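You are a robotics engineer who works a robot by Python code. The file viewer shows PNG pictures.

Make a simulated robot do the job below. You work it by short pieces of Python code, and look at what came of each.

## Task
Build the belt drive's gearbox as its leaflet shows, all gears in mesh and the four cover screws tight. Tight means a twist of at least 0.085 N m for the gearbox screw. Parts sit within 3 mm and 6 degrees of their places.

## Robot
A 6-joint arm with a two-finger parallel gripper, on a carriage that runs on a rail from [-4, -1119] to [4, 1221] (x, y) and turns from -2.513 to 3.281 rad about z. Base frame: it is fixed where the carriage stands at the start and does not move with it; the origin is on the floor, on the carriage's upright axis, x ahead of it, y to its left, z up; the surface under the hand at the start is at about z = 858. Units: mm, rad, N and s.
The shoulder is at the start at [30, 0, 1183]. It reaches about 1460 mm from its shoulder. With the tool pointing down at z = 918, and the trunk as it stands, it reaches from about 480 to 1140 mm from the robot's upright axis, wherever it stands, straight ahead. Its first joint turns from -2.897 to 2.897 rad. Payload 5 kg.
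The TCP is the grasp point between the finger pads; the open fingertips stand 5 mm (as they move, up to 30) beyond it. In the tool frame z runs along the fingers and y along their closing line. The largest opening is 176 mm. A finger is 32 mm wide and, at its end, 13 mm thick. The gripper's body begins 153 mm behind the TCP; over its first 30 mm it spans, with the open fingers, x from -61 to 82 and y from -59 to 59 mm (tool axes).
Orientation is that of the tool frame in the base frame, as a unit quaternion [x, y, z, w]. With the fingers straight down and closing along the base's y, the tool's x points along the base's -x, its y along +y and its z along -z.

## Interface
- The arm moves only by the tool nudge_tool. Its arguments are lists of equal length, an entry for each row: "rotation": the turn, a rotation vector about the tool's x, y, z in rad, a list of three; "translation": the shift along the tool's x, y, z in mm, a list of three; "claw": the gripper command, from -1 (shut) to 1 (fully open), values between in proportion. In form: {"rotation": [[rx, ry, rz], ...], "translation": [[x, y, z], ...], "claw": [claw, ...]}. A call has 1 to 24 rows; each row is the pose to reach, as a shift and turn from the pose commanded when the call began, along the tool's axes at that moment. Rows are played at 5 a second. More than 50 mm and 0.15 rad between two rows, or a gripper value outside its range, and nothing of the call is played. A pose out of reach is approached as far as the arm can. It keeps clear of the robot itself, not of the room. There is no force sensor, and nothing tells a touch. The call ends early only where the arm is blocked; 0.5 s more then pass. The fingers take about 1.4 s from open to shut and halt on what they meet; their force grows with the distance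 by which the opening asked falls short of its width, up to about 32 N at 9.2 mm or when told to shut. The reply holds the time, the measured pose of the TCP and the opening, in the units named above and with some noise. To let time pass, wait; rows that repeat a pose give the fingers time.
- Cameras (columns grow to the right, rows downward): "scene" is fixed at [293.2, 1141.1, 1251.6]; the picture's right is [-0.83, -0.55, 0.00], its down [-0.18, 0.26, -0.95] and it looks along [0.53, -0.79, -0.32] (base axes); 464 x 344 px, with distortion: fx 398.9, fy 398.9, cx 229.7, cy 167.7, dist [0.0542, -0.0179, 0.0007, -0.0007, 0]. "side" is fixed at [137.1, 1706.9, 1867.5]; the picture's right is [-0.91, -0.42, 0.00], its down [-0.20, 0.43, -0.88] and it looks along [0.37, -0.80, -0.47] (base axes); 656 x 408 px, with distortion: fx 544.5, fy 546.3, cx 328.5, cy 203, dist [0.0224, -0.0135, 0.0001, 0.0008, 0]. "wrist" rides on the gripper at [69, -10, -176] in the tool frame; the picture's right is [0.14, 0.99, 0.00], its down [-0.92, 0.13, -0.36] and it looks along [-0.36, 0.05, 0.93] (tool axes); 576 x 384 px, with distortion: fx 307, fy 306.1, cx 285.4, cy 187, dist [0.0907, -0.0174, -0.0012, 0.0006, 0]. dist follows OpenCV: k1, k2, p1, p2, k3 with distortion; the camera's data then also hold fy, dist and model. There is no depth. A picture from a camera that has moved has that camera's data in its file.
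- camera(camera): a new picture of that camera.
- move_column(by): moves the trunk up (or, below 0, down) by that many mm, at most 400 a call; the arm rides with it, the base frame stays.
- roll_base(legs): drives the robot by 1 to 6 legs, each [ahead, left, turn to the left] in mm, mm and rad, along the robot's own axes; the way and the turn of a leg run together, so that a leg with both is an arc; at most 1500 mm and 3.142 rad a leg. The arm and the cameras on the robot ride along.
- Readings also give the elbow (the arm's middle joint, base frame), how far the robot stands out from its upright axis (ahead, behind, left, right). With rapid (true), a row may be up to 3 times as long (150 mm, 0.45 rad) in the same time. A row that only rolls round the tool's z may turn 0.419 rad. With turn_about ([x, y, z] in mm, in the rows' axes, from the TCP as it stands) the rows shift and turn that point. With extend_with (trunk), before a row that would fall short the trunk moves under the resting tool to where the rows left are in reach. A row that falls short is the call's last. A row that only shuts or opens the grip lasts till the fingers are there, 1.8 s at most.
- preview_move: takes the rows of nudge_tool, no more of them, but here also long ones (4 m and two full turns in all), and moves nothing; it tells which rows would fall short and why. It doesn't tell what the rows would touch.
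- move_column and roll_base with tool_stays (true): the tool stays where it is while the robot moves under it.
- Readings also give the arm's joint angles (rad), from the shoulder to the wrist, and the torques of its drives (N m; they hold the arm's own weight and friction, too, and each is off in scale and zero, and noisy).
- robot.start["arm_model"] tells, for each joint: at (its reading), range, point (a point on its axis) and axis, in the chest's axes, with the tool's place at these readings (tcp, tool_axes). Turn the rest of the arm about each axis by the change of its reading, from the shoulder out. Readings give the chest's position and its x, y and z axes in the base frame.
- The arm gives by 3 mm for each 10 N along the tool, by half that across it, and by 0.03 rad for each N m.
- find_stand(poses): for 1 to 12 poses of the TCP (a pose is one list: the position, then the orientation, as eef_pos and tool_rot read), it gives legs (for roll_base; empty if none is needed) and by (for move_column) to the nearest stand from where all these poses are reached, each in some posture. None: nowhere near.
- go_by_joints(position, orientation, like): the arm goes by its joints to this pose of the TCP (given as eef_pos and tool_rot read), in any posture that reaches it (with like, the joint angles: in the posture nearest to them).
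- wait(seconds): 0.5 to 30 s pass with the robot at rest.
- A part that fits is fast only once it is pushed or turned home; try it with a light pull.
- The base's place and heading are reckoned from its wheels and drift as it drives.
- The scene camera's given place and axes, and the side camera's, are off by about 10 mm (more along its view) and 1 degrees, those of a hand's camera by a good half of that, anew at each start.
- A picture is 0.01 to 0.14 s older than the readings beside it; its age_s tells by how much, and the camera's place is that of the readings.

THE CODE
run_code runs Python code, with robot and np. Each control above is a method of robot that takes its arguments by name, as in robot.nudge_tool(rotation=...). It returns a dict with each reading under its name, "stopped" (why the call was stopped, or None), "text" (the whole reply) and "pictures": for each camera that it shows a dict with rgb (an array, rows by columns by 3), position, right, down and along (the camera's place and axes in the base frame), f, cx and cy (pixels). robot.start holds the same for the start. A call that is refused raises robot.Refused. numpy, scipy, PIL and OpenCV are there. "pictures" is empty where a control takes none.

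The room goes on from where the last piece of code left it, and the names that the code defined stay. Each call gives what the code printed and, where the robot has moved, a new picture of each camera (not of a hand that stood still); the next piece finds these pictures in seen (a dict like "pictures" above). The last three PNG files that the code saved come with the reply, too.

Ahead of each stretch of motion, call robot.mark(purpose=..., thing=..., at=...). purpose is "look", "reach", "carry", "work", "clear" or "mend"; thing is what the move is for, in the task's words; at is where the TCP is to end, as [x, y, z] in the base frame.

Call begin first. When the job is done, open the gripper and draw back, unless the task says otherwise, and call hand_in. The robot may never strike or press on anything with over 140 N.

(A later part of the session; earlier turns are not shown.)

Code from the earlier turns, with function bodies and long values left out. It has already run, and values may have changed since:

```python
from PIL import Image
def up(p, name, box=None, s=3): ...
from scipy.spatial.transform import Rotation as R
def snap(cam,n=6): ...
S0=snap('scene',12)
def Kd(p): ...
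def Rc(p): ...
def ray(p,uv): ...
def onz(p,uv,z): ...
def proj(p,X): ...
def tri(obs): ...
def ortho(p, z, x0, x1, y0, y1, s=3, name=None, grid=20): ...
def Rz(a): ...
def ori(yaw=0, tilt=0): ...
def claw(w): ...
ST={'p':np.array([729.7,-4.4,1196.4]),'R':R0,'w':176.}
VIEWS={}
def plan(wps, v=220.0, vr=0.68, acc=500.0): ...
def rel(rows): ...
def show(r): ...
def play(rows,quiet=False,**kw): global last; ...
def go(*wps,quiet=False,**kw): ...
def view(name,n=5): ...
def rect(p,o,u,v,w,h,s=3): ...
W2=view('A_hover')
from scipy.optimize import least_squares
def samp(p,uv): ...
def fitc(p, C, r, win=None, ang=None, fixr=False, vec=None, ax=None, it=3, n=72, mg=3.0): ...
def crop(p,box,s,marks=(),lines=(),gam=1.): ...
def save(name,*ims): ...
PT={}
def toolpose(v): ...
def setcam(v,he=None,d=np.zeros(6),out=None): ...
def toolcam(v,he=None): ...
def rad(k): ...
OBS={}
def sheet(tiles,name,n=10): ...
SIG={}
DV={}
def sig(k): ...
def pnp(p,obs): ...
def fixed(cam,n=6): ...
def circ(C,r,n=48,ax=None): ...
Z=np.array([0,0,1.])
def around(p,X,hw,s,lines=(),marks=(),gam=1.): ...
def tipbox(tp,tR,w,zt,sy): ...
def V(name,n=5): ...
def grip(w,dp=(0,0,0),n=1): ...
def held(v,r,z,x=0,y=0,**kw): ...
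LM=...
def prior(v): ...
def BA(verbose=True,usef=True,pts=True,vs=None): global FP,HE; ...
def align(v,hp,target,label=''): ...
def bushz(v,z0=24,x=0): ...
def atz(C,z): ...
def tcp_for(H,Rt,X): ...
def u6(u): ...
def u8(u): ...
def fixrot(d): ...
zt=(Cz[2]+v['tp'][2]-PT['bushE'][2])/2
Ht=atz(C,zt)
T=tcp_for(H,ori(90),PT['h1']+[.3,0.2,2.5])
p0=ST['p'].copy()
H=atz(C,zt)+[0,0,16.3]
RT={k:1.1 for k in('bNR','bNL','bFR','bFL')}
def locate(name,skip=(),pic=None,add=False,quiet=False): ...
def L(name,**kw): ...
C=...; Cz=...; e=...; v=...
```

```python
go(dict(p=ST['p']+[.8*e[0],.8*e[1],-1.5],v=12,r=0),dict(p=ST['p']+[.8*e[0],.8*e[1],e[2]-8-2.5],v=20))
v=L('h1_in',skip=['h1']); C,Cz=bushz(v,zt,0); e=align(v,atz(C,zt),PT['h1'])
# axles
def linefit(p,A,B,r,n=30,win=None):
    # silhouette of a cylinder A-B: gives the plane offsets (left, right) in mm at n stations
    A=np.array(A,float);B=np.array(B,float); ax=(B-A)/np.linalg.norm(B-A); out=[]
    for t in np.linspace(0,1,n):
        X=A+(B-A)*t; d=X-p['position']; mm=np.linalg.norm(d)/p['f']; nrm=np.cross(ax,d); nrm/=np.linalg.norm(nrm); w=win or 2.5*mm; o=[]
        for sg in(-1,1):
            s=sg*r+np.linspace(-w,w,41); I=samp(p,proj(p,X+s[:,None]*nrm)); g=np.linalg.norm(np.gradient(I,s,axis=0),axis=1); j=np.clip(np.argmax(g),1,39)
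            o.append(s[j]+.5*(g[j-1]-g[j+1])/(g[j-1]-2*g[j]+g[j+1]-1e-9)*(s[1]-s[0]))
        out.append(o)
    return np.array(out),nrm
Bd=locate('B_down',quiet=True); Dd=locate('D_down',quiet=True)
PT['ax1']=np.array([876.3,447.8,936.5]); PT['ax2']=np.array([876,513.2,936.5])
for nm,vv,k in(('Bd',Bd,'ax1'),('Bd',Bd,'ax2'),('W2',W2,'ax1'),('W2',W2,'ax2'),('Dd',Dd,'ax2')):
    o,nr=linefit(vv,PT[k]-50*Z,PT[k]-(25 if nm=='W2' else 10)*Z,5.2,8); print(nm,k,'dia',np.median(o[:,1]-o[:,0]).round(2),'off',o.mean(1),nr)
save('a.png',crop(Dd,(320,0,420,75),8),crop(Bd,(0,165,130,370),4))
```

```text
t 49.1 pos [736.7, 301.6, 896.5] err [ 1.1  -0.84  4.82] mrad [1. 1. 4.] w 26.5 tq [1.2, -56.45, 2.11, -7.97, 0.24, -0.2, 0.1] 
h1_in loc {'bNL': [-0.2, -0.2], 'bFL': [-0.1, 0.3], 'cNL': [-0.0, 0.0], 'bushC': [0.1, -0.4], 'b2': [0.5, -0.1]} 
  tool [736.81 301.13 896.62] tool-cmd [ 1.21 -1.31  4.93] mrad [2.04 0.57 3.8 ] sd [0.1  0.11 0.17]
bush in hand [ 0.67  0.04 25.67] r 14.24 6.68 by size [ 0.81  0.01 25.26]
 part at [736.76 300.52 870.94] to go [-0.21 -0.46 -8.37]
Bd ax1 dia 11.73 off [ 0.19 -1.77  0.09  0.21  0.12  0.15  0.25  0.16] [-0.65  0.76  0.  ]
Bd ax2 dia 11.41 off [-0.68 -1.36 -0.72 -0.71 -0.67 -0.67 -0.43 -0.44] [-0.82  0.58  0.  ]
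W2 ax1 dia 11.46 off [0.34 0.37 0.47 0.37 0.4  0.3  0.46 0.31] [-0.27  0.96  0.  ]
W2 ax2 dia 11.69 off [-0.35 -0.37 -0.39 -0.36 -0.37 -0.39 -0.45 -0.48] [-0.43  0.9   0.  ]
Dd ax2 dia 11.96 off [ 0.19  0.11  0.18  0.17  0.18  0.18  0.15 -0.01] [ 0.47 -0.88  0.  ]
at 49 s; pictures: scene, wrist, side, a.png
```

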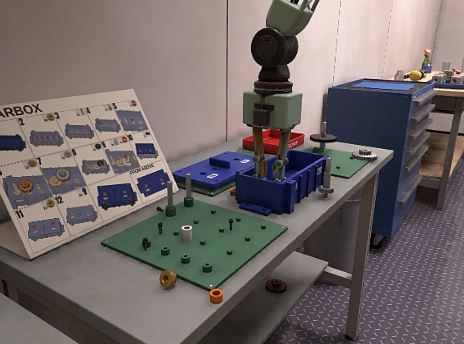

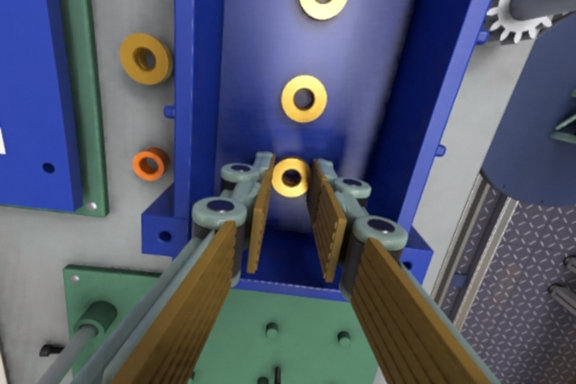

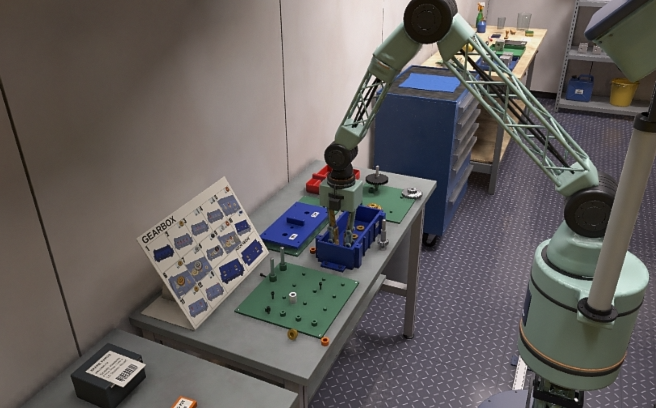

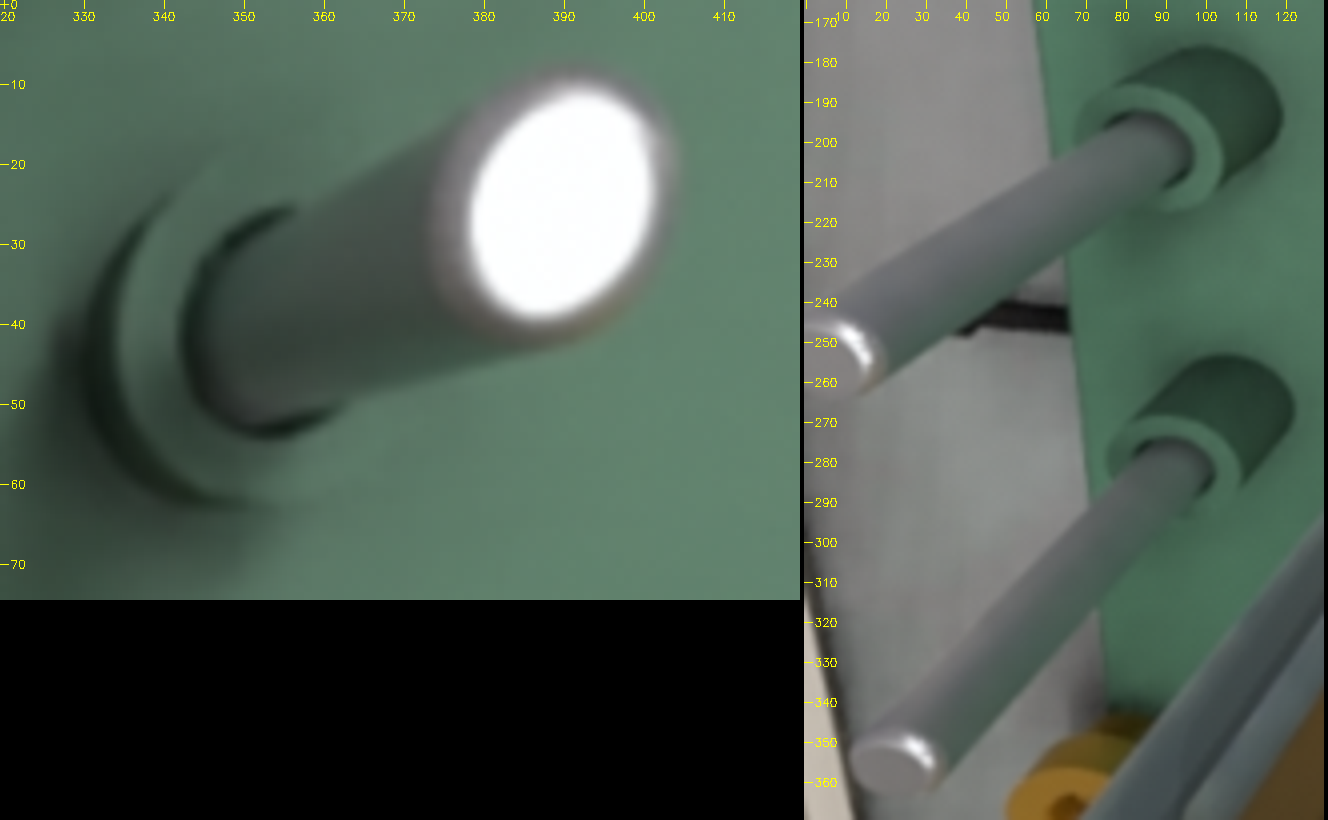

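```python
PT['b1']=PT['h1']+[0,0,8.3]; LM['b1']=14.15; LM.pop('h1'); SIG['b1']=.3
robot.mark(purpose='clear',thing='fourth bushing',at=[737,301,990])
grip(36,(0,0,2.8))
ST['p']=ST['p']+[.6,-.9,1.6]   # bookkeeping: the commanded pose has drifted by about this much
PT['ax1']=np.array([876.4,448.2,936.5]); PT['ax2']=np.array([876.3,512.9,936.5])
robot.mark(purpose='reach',thing='first axle',at=[876.4,448.2,944])
p0=ST['p'].copy(); T=PT['ax1']+[0,.5,0]
go(dict(p=[p0[0],p0[1],990],r=35),dict(p=[T[0],T[1],990],w=28,r=18),dict(p=T+[0,0,20],v=100,r=0),dict(p=T+[0,0,7],v=40))
v=L('ax1_down',pic='a.png'); save('b.png',crop(v,(250,125,335,230),9))
```

```text
t 49.9 pos [733.8, 302.3, 896.3] err [-1.8  -0.14  1.82] mrad [1. 1. 4.] w 36.1 tq [2.53, -61.54, 2.01, -10.46, 0.44, 0.19, -0.08] 
t 52.7 pos [876.4, 447.5, 943.3] err [ 0.  -1.2 -0.2] mrad [-4.  1.  1.] w 28.3 tq [2.2, -72.42, 2.25, -15.63, 0.38, 0.09, -0.08] 
ax1_down loc {'s3': [0.0, 0.0], 's4': [-0.0, -0.0]} 
  tool [875.26 448.17 943.49] tool-cmd [-1.14 -0.53 -0.01] mrad [-5.02  1.83  2.78] sd [0.3  0.46 0.44]
at 53 s; pictures: scene, wrist, side, a.png, b.png
```

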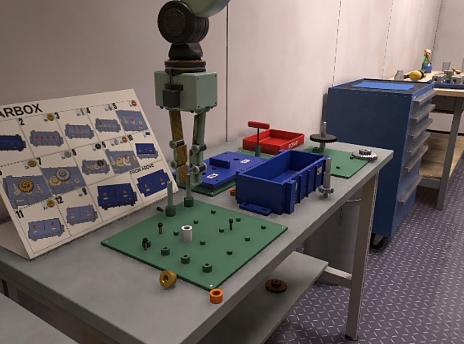

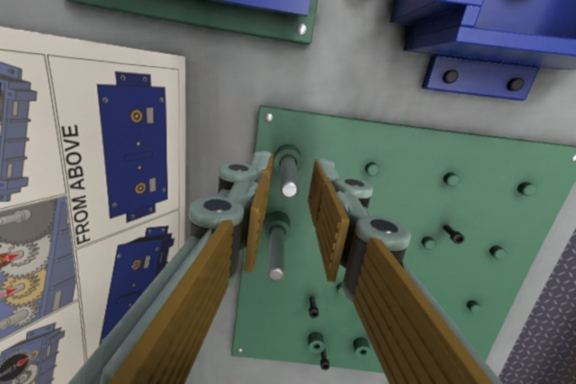

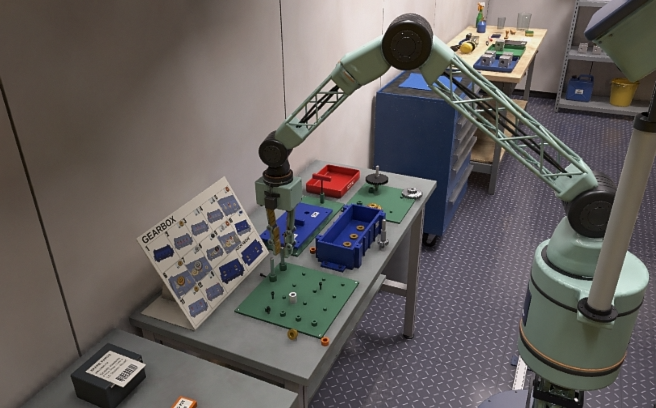

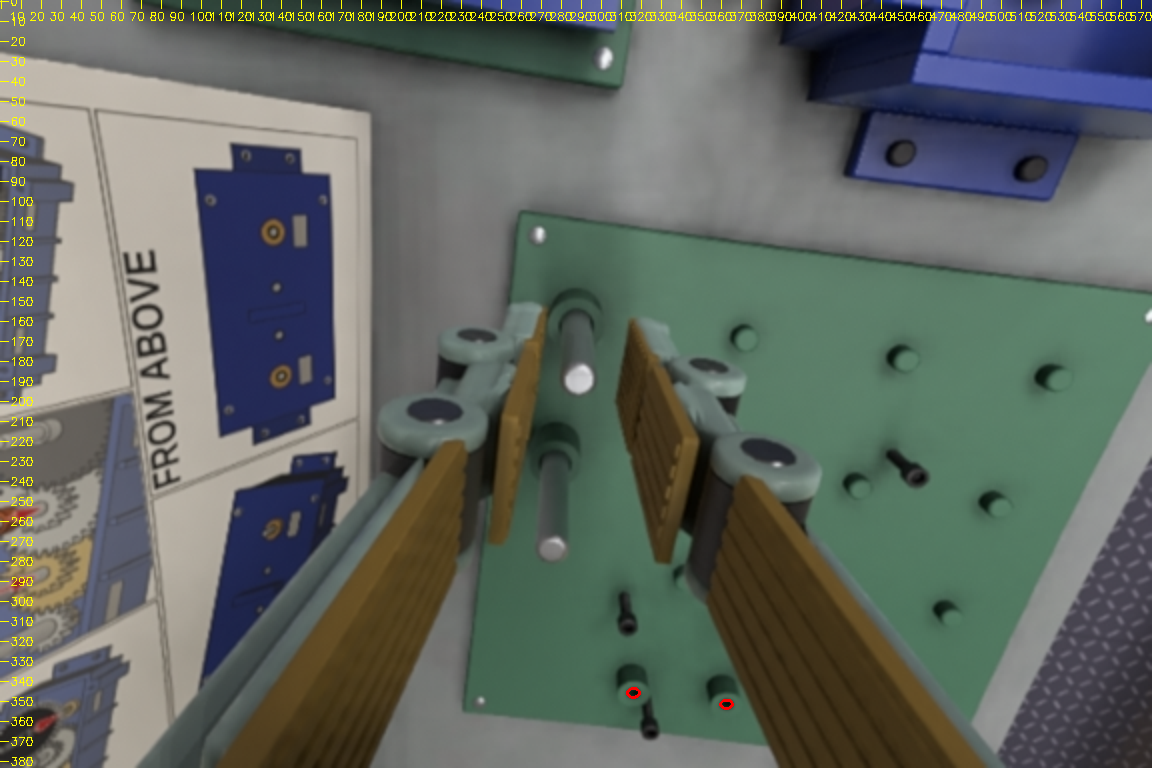

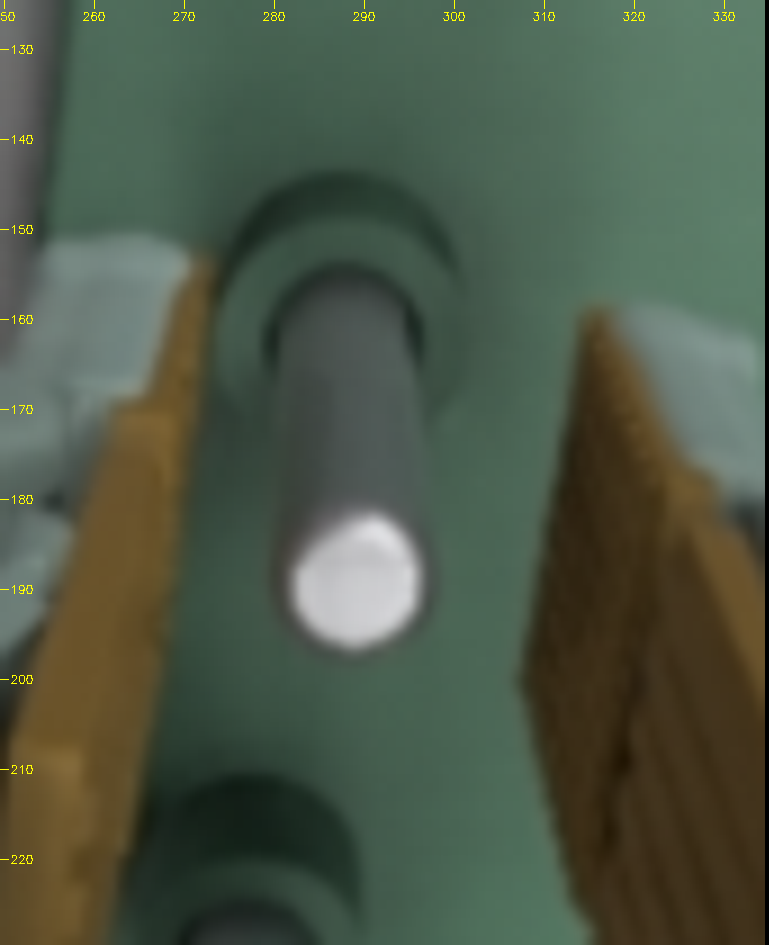

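```python
f=held(v,4.3,7,ang=[(60,300)],vec=[1,1,1],y=-.5)
d=v['tR']@np.array([f['C'][0],f['C'][1],0])
play([(ST['p']+.7*d,ST['R'],20),(ST['p']+.7*d,ST['R'],0),(ST['p']+.7*d,ST['R'],0)])
v=L('ax1_held'); zt=v['tp'][2]-936.5; f=held(v,4.3,zt,ang=[(60,300)],vec=[1,1,1])
save('b.png',crop(v,(250,125,335,230),9,[(f['E'],(255,0,0))]))
```

```text
held r 4.3 -> [-1.15 -1.3   7.  ] 4.4 mad 0.04 48
t 53.6 pos [875.7, 449.5, 944.3] err [-1.61 -0.01  0.81] mrad [-4. -1.  1.] w 12.0 tq [2.23, -72.55, 2.25, -15.06, 0.38, 0.19, -0.02] 
ax1_held loc {'s4': [-0.0, -0.0]} 
  tool [875.59 450.09 943.19] tool-cmd [-1.72  0.59 -0.3 ] mrad [-5.06 -0.73  2.39] sd [0.31 0.49 0.46]
held r 4.3 -> [0.09 0.18 6.69] 4.06 mad 0.05 42
at 54 s; pictures: scene, wrist, side, b.png
```

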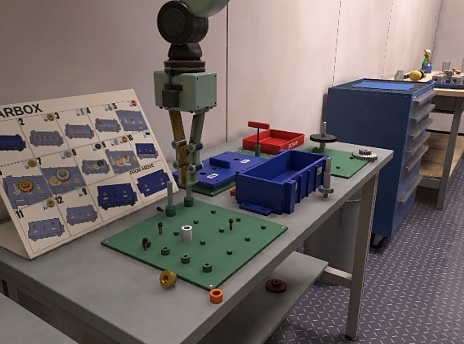

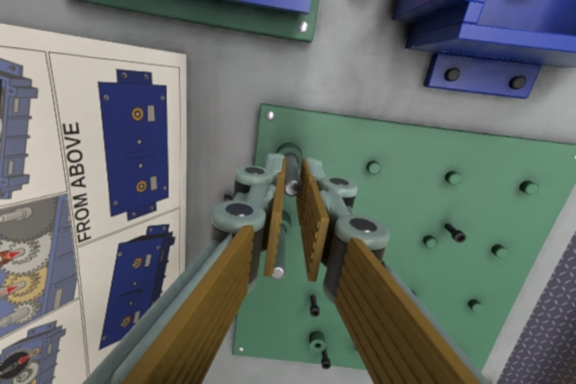

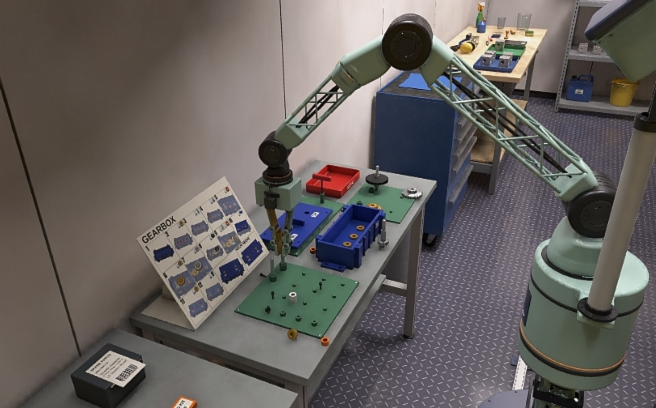

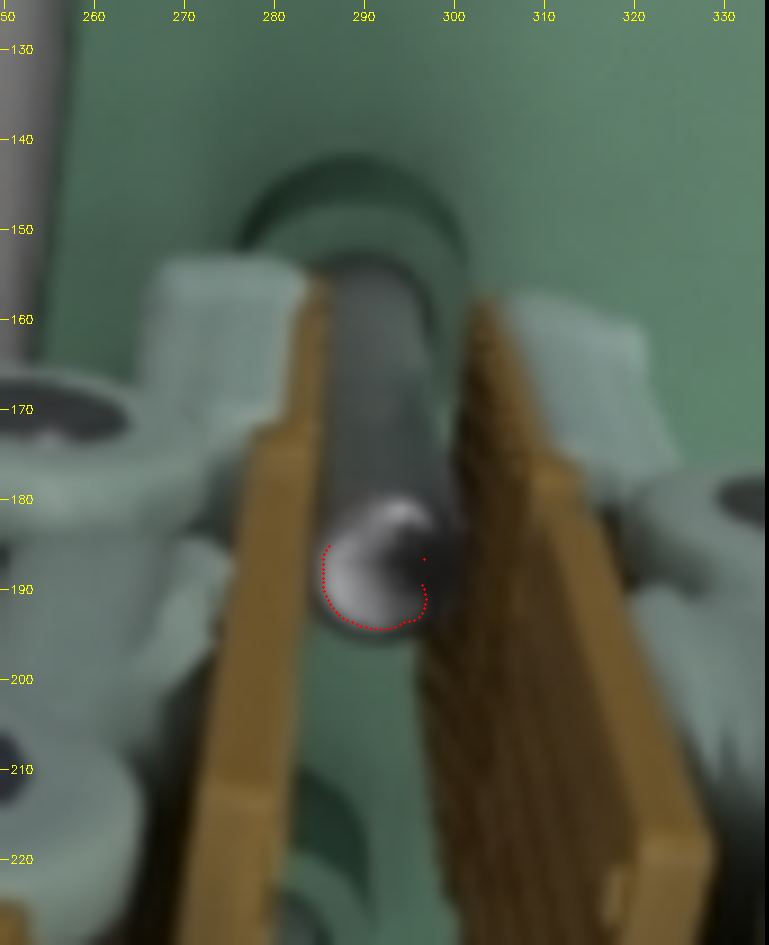

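```python
robot.mark(purpose='carry',thing='first axle to its bushing',at=[736.2,190.1,940])
p0=ST['p'].copy(); T=PT['h3']+[0,.5,0]
go(dict(p=p0+[0,0,28],v=60,r=0),dict(p=[p0[0],p0[1],1045],r=35),dict(p=[T[0],T[1],1040],r=20),dict(p=[T[0],T[1],1022],v=80))
v=L('ax1_high'); s=fixed('scene'); d=fixed('side')
def W(v,X): return np.array(X,float)@v['tR'].T+v['tp']
def axl(v,top,bot,r=6): return [circ(W(v,top),r),circ(W(v,bot),r)]
Ls=axl(v,[0,0,6.7],[0,0,86.7])
save('a.png',crop(v,(265,125,320,205),12,lines=[(proj(v,l),(255,0,0)) for l in Ls]),around(s,W(v,[0,0,60]),(12,22),20,Ls,gam=.7))
save('b.png',around(d,W(v,[0,0,60]),(12,22),20,Ls,gam=.7),crop(v,(265,125,320,205),12))
```

```text
t 56.9 pos [736.1, 190.7, 1020.0] err [-0.08  0.1  -2.  ] mrad [-4.  1.  1.] w 12.0 tq [1.82, -58.12, 2.3, -12.92, 0.23, 0.14, 0.0] 
ax1_high loc {'bNR': [0.1, 0.2], 'bFR': [-0.0, -0.4], 'cNL': [-0.1, 0.1], 'cFL': [0.2, 0.0], 'cOUT': [-0.1, -0.2], 'cIN': [0.0, 0.1], 'cA1': [0.1, -0.0], 'cA2': [0.0, 0.0], 'bushC': [-0.0, -0.1], 'b4': [0.0, 0.1], 'b3': [-0.3, -0.0]} 
  tool [ 735.97  190.62 1020.62] tool-cmd [-0.21  0.02 -1.38] mrad [-6.63  1.92  1.51] sd [0.17 0.17 0.25]
at 57 s; pictures: scene, wrist, side, a.png, b.png
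```

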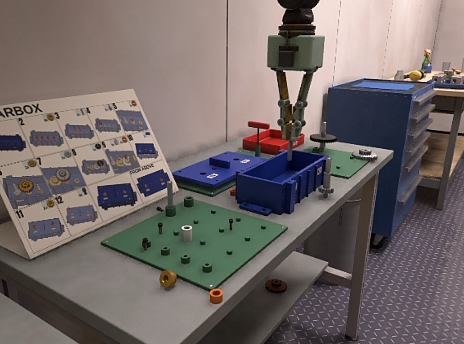

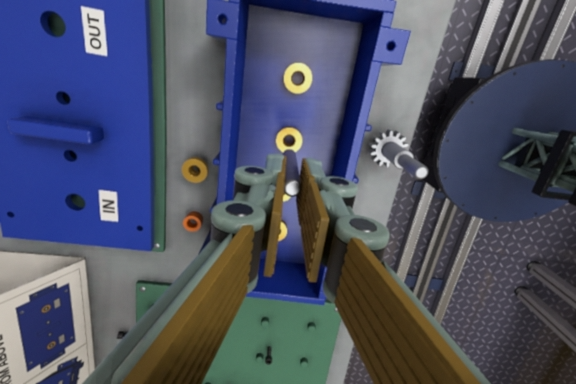

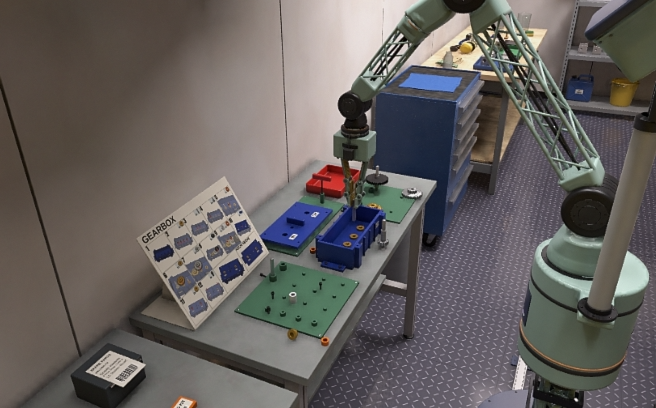

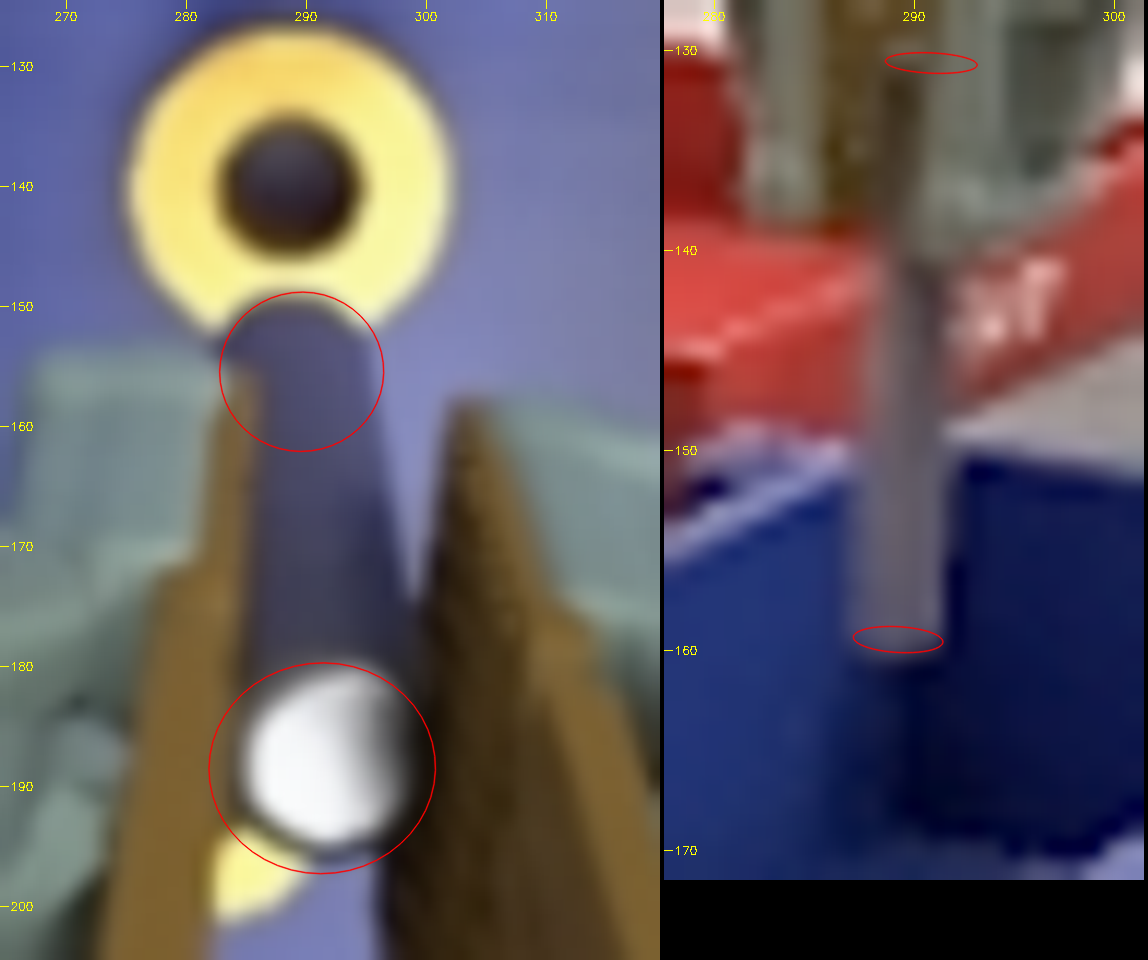

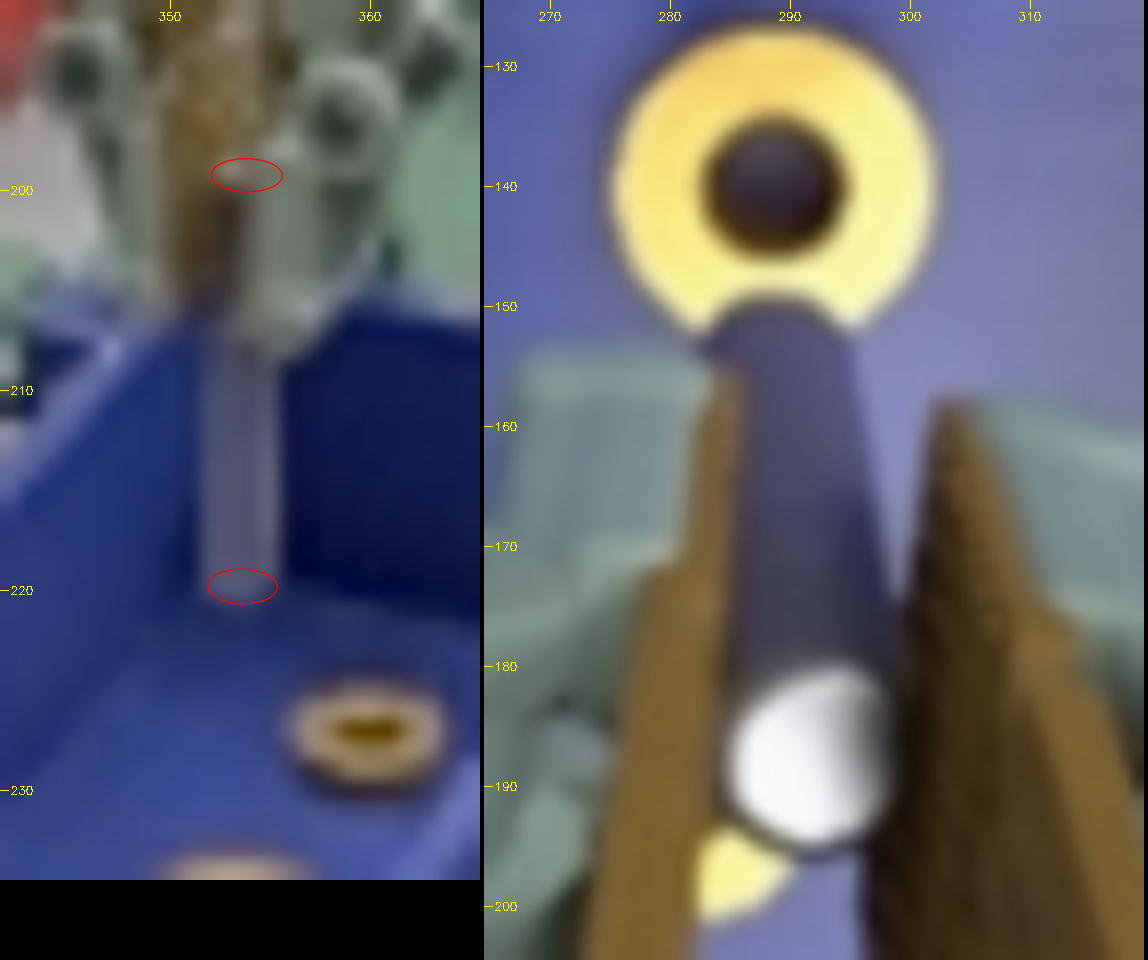

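```python
b=held(v,6,85.3,y=-.5,ang=[(-60,80)],fixr=True); b2=held(v,6,85.3,y=-.5,ang=[(-60,80)])
H=np.array([b['C'][0],b['C'][1],86.7])
f=fitc(v,PT['b3'],6.6); print('bore',f['C'],f['r'])
for k in('b4',): f=fitc(v,PT[k],6.6); print(k,f['C'],f['r'])
e=align(v,H,PT['b3']+[0,0,3])
go(dict(p=ST['p']+e+[0,0,12],v=100,r=0),dict(p=ST['p']+e,v=30))
v=L('ax1_low',skip=['b3','b2','b1']); e=align(v,H,PT['b3']); save('a.png',crop(v,(265,125,320,205),12,lines=[(proj(v,circ(PT['b3'],r)),(255,0,0)) for r in(6.6,14.15)]))
```

```text
held r 6 -> [ 0.21 -0.89 85.3 ] 6 mad 0.04 28
held r 6 -> [ 0.32 -0.88 85.3 ] 5.9 mad 0.03 28
bore [735.87 189.86 871.18] 6.4514461122200935
b4 [736.15 127.4  871.16] 6.687600162715436
 part at [736.7  189.84 933.92] to go [ -0.52   0.27 -59.74]
t 58.3 pos [733.2, 192.2, 964.7] err [-2.47  1.33  2.44] mrad [-0. -3.  0.] w 12.0 tq [1.99, -59.32, 2.12, -12.0, 0.44, 0.13, -0.09] 
ax1_low loc {'bNR': [-0.2, -0.0], 'bNL': [0.3, -0.0], 'cNL': [0.0, -0.0], 'cIN': [0.0, 0.0], 'cA1': [-0.0, -0.1], 'bushC': [-0.2, -0.3], 'b4': [-0.1, 0.1]} 
  tool [734.42 191.15 963.13] tool-cmd [-1.25  0.28  0.86] mrad [ 0.25 -2.84  0.82] sd [0.15 0.13 0.19]
 part at [735.56 190.96 876.43] to go [ 0.62 -0.86 -5.24]
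at 58 s; pictures: scene, wrist, side, a.png
```

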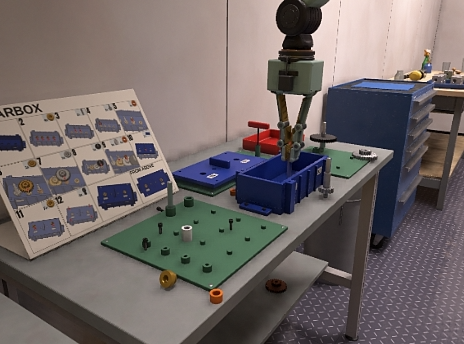

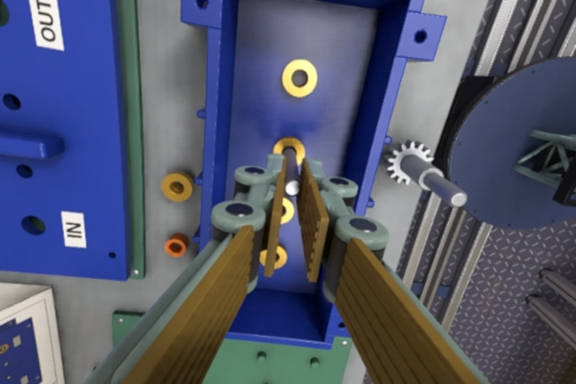

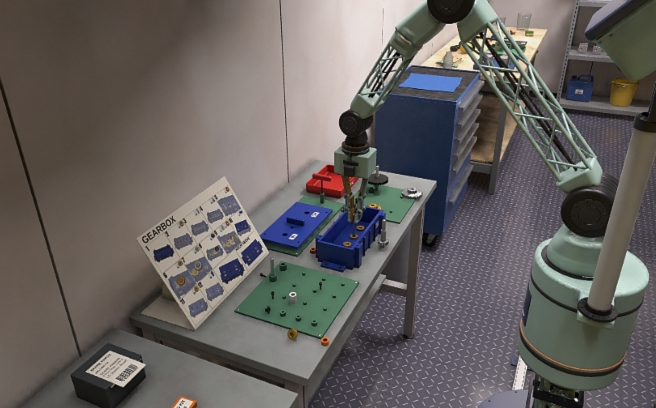

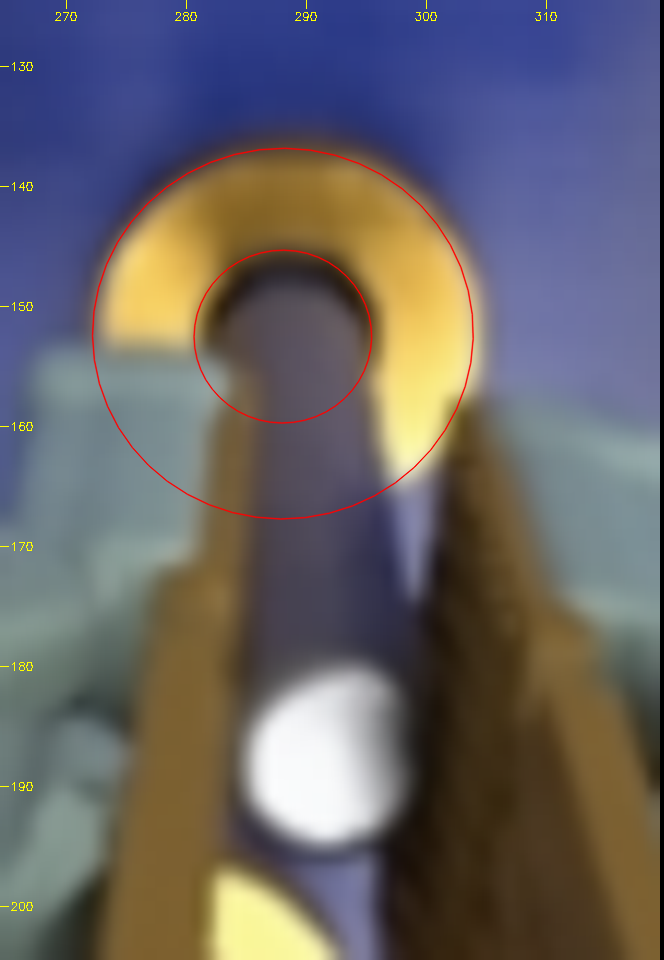

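```python
PT['b3'][:2]=[735.85,189.9]
e=align(v,H,PT['b3'])
go(dict(p=ST['p']+[.9*e[0],.9*e[1],-2],v=12,r=0),dict(p=ST['p']+[.9*e[0],.9*e[1],e[2]-21],v=25))
v=L('ax1_in',skip=['b3','b2','b1']); e=align(v,H,PT['b3']); f=held(v,4.3,6.7,ang=[(60,300)],vec=[1,1,1]); save('a.png',crop(v,(265,125,320,205),12))
```

```text
part at [735.56 190.96 876.43] to go [ 0.29 -1.06 -5.24]
t 59.7 pos [735.9, 191.6, 942.5] err [-0.03  1.69  6.48] mrad [0. 0. 0.] w 12.0 tq [2.32, -55.05, 2.24, -9.03, 0.38, -0.23, -0.04] 
ax1_in loc {'bNR': [-0.1, -0.0], 'bNL': [0.2, -0.1], 'cNL': [-0.0, -0.0], 'bushC': [-0.1, -0.4], 'b4': [0.1, -0.1]} 
  tool [735.54 190.32 940.57] tool-cmd [-0.38  0.41  4.55] mrad [-1.49 -0.09  0.56] sd [0.13 0.11 0.18]
 part at [736.45 189.98 853.87] to go [-0.6  -0.08 17.31]
held r 4.3 -> [-0.02  0.1   6.7 ] 4.11 mad 0.08 48
at 60 s; pictures: scene, wrist, side, a.png
```

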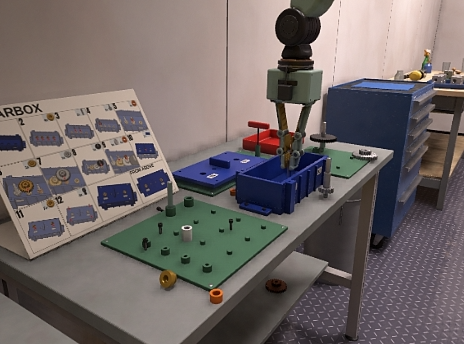

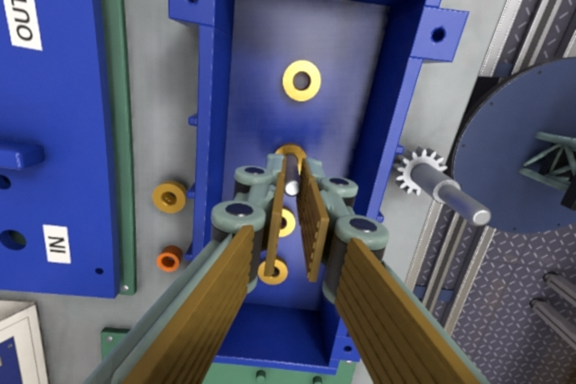

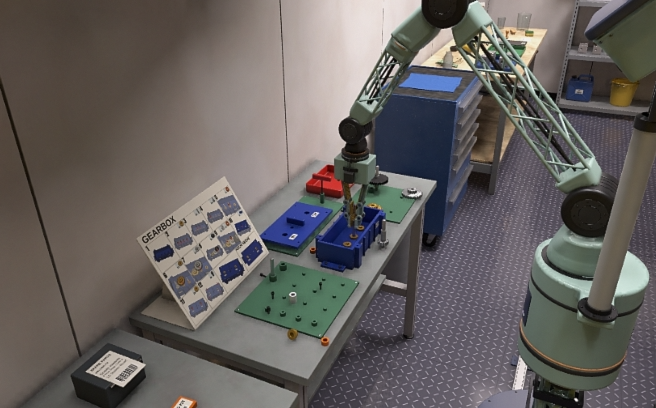

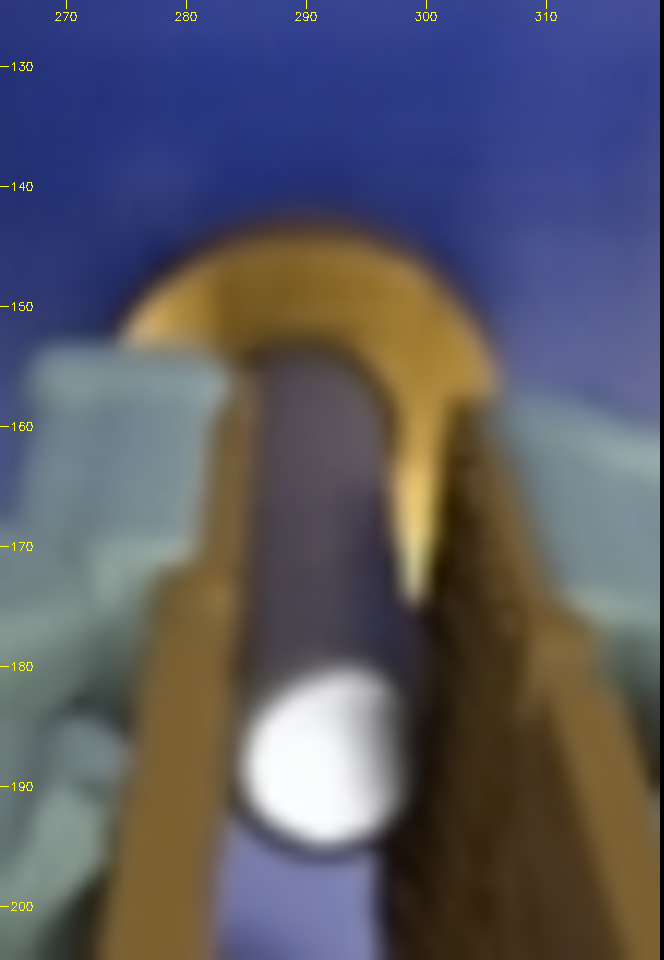

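```python
robot.mark(purpose='clear',thing='first axle',at=[736,190,990])
grip(26,(0,0,3.5))
LM.pop('b3')
robot.mark(purpose='reach',thing='second axle',at=[876.4,513.2,944])
p0=ST['p'].copy(); T=PT['ax2']+[.8,.8,0]
go(dict(p=p0+[0,0,25],v=80,r=0),dict(p=[p0[0],p0[1],995],r=20),dict(p=[T[0],T[1],990],w=28,r=18),dict(p=T+[0,0,20],v=100,r=0),dict(p=T+[0,0,7],v=40))
v=L('ax2_down',pic='a.png'); f=held(v,4.3,7,ang=[(60,300)],vec=[1,1,1]); save('b.png',crop(v,(250,125,335,230),6,[(f['E'],(255,0,0))]))
```

```text
t 60.6 pos [735.9, 191.6, 942.4] err [-0.03  1.69  2.88] mrad [0. 0. 0.] w 25.5 tq [1.56, -60.09, 2.29, -10.89, 0.3, 0.08, 0.0] 
t 63.9 pos [875.5, 514.3, 944.1] err [-1.6  0.6  0.6] mrad [-3.  3. -3.] w 27.6 tq [1.49, -74.04, 2.63, -14.74, 0.15, 0.15, 0.11] 
ax2_down loc {'s1': [0.2, -0.1], 's4': [-0.1, 0.0]} 
  tool [875.85 513.51 943.9 ] tool-cmd [-1.25 -0.19  0.4 ] mrad [-2.63  2.73 -1.67] sd [0.28 0.34 0.39]
held r 4.3 -> [ 0.05 -0.7   7.  ] 4.46 mad 0.05 48
at 64 s; pictures: scene, wrist, side, a.png, b.png
```

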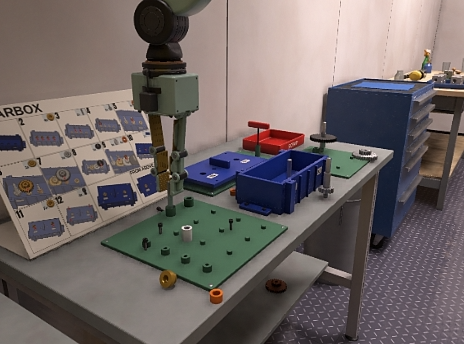

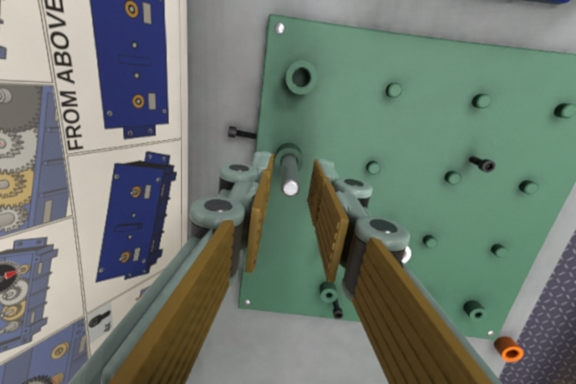

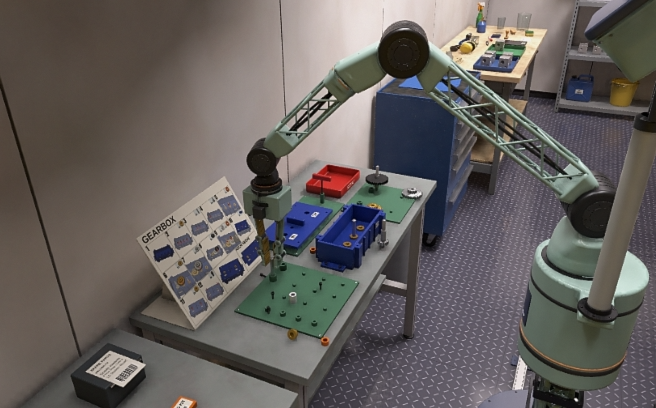

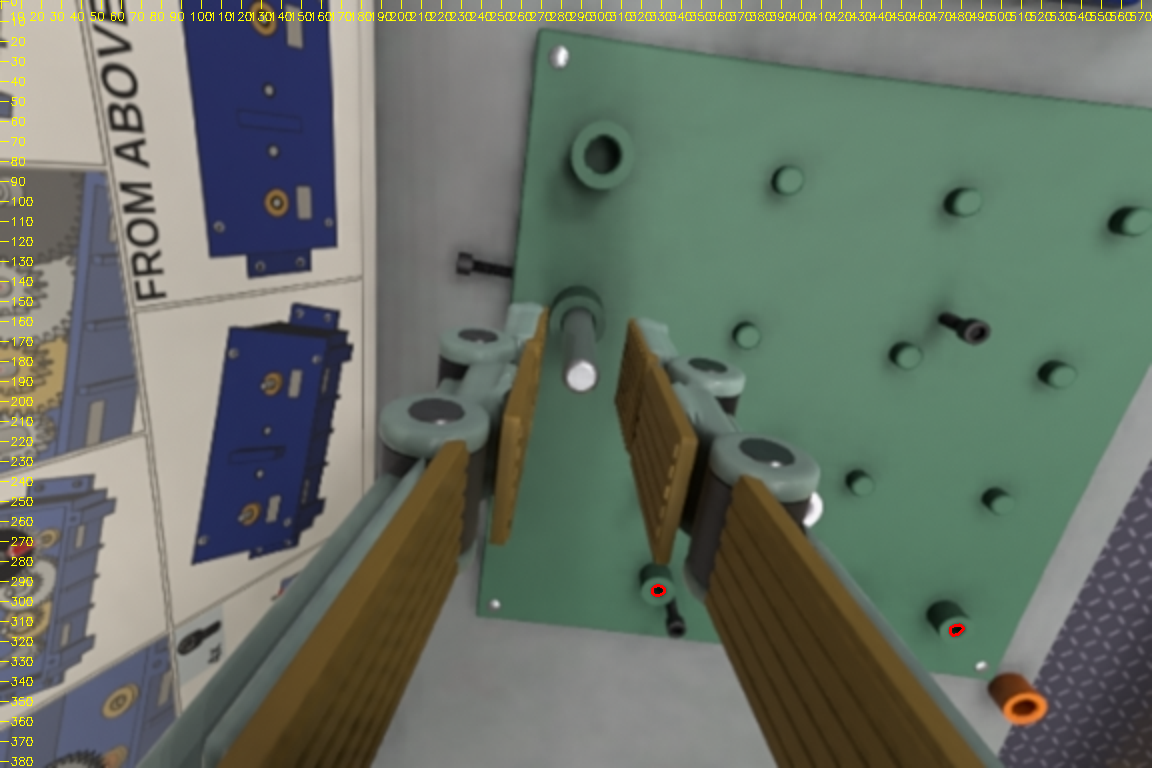

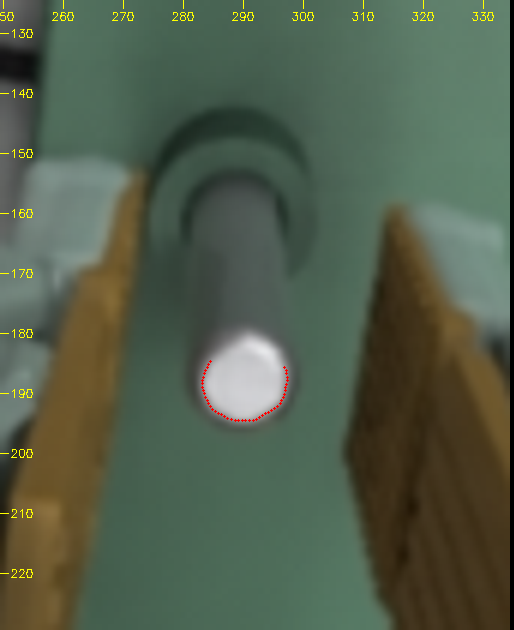

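```python
play([(ST['p']+[.5,0,0],ST['R'],0),(ST['p']+[.5,0,0],ST['R'],0)])
v=L('ax2_held'); zt=v['tp'][2]-936.5; f=held(v,4.3,zt,ang=[(60,300)],vec=[1,1,1])
robot.mark(purpose='carry',thing='second axle to its bushing',at=[736.4,247.6,940])
H=np.array([f['C'][0],-.5,zt+80]); p0=ST['p'].copy(); T=tcp_for(H,ori(90),PT['b2']+[.7,0,3.5])
go(dict(p=p0+[0,0,28],v=60,r=0),dict(p=[p0[0],p0[1],1050],r=35),dict(p=[T[0],T[1],1045],r=25),dict(p=T+[0,0,14],v=120,r=0),dict(p=T,v=30))
v=L('ax2_low',skip=['b2','b1'])
b=held(v,6,zt+78.6,y=-.5,ang=[(-60,80)],fixr=True,win=1.5); H=np.array([b['C'][0],b['C'][1],zt+80])
g=fitc(v,PT['b2'],14.15,ang=[(180,360)],fixr=True); print('flange',g['C'],g['mad'])
e=align(v,H,g['C']); save('a.png',crop(v,(265,125,320,205),12,[(b['E'],(0,255,0)),(g['E'],(255,0,0))]))
```

```text
t 64.9 pos [875.5, 514.3, 944.1] err [-2.1  0.6  0.6] mrad [-3.  0. -3.] w 11.9 tq [1.43, -73.33, 2.23, -15.18, 0.38, 0.14, 0.01] 
ax2_held loc {'s1': [0.3, -0.2], 's2': [-0.3, 0.2], 'white': [0.0, -0.0]} 
  tool [875.62 513.89 943.83] tool-cmd [-1.98  0.19  0.33] mrad [-2.53  1.01 -2.  ] sd [0.28 0.32 0.45]
held r 4.3 -> [-0.2   0.29  7.33] 4.16 mad 0.06 41
t 68.9 pos [735.7, 248.8, 962.2] err [-0.89  1.41  0.48] mrad [-3.  3. -3.] w 11.9 tq [1.51, -60.57, 2.51, -11.09, 0.34, 0.13, -0.04] 
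ax2_low loc {'bFL': [-0.0, 0.1], 'cNL': [0.1, -0.1], 'cIN': [-0.1, 0.0], 'bushC': [0.1, -0.5]} 
  tool [735.77 248.4  962.79] tool-cmd [-0.82  1.01  1.07] mrad [-3.4   1.63 -2.69] sd [0.22 0.27 0.38]
held r 6 -> [ 0.88 -0.29 85.93] 6 mad 0.25 24
flange [736.86 248.04 870.89] 0.06342677358096527
 part at [735.91 247.22 875.47] to go [ 0.94  0.82 -4.58]
at 69 s; pictures: scene, wrist, side, a.png
```

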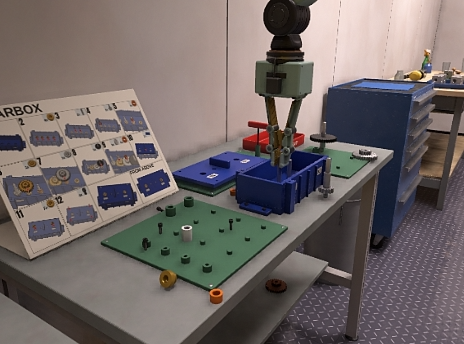

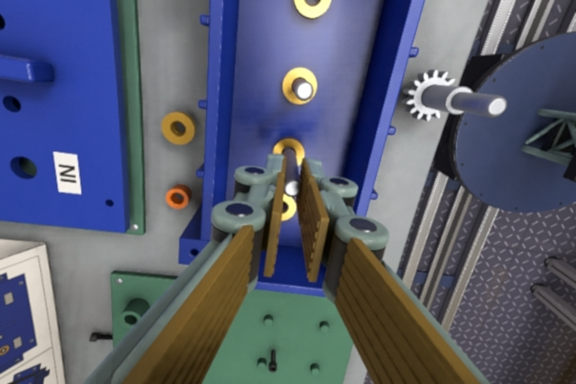

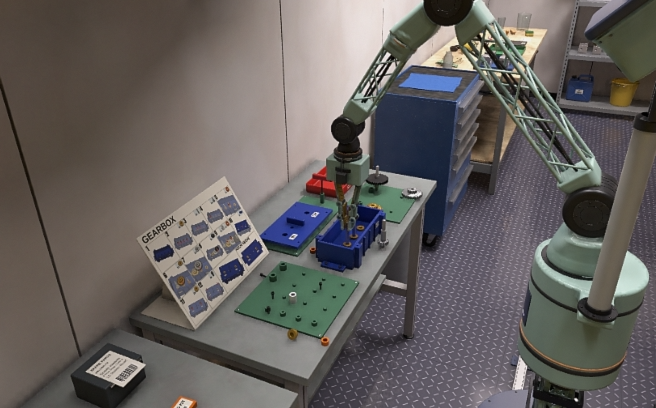

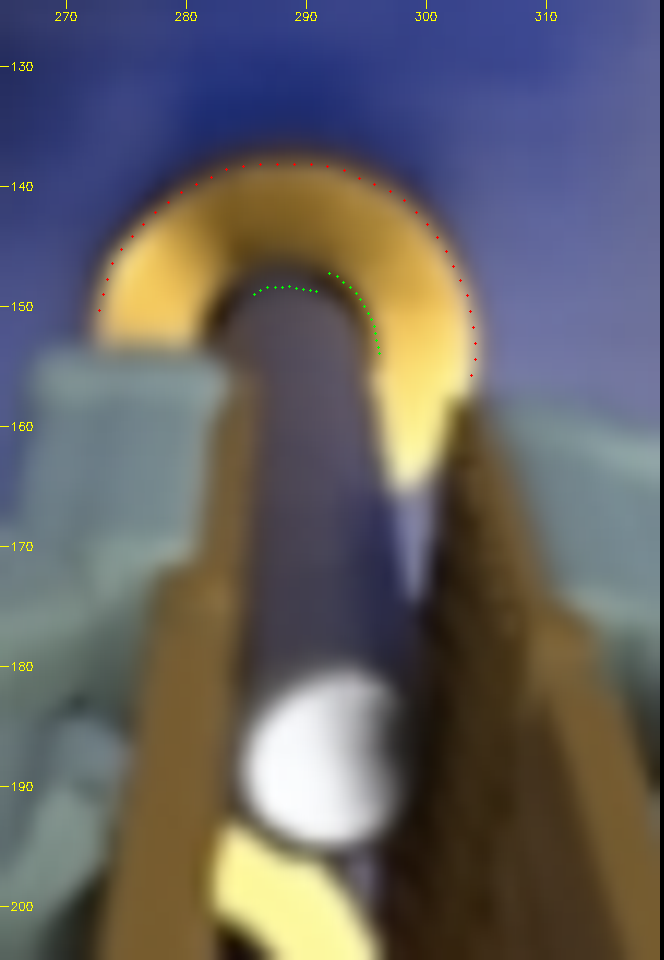

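```python
H=np.array([.5,-.85,zt+80]); PT['b2'][:2]=[736.75,247.9]; e=align(v,H,PT['b2'])
go(dict(p=ST['p']+[e[0],e[1],-2],v=12,r=0),dict(p=ST['p']+[e[0],e[1],e[2]-20],v=25))
v=L('ax2_in',skip=['b2','b1']); e=align(v,H,PT['b2'])
# input shaft
vv=VIEWS['ax1_in']; v2=VIEWS['h3_in']
save('a.png',crop(v2,(410,155,570,285),5),around(S0,[630,184,905],(14,28),13,gam=.7)); save('b.png',crop(W2,(0,90,125,150),9))
```

```text
part at [736.47 247.6  875.46] to go [ 0.28  0.3  -4.58]
t 70.2 pos [735.9, 247.7, 941.3] err [-0.96  0.01  4.16] mrad [-3.  0. -3.] w 11.9 tq [1.82, -54.35, 2.31, -9.18, 0.45, -0.14, -0.03] 
ax2_in loc {'cNL': [0.0, 0.0], 'bushC': [-0.2, -0.3]} 
  tool [736.17 247.36 940.84] tool-cmd [-0.7  -0.33  3.7 ] mrad [-2.76 -0.24 -2.57] sd [0.3  0.31 0.47]
 part at [737.04 246.62 853.51] to go [-0.29  1.28 17.38]
at 70 s; pictures: scene, wrist, side, a.png, b.png
```

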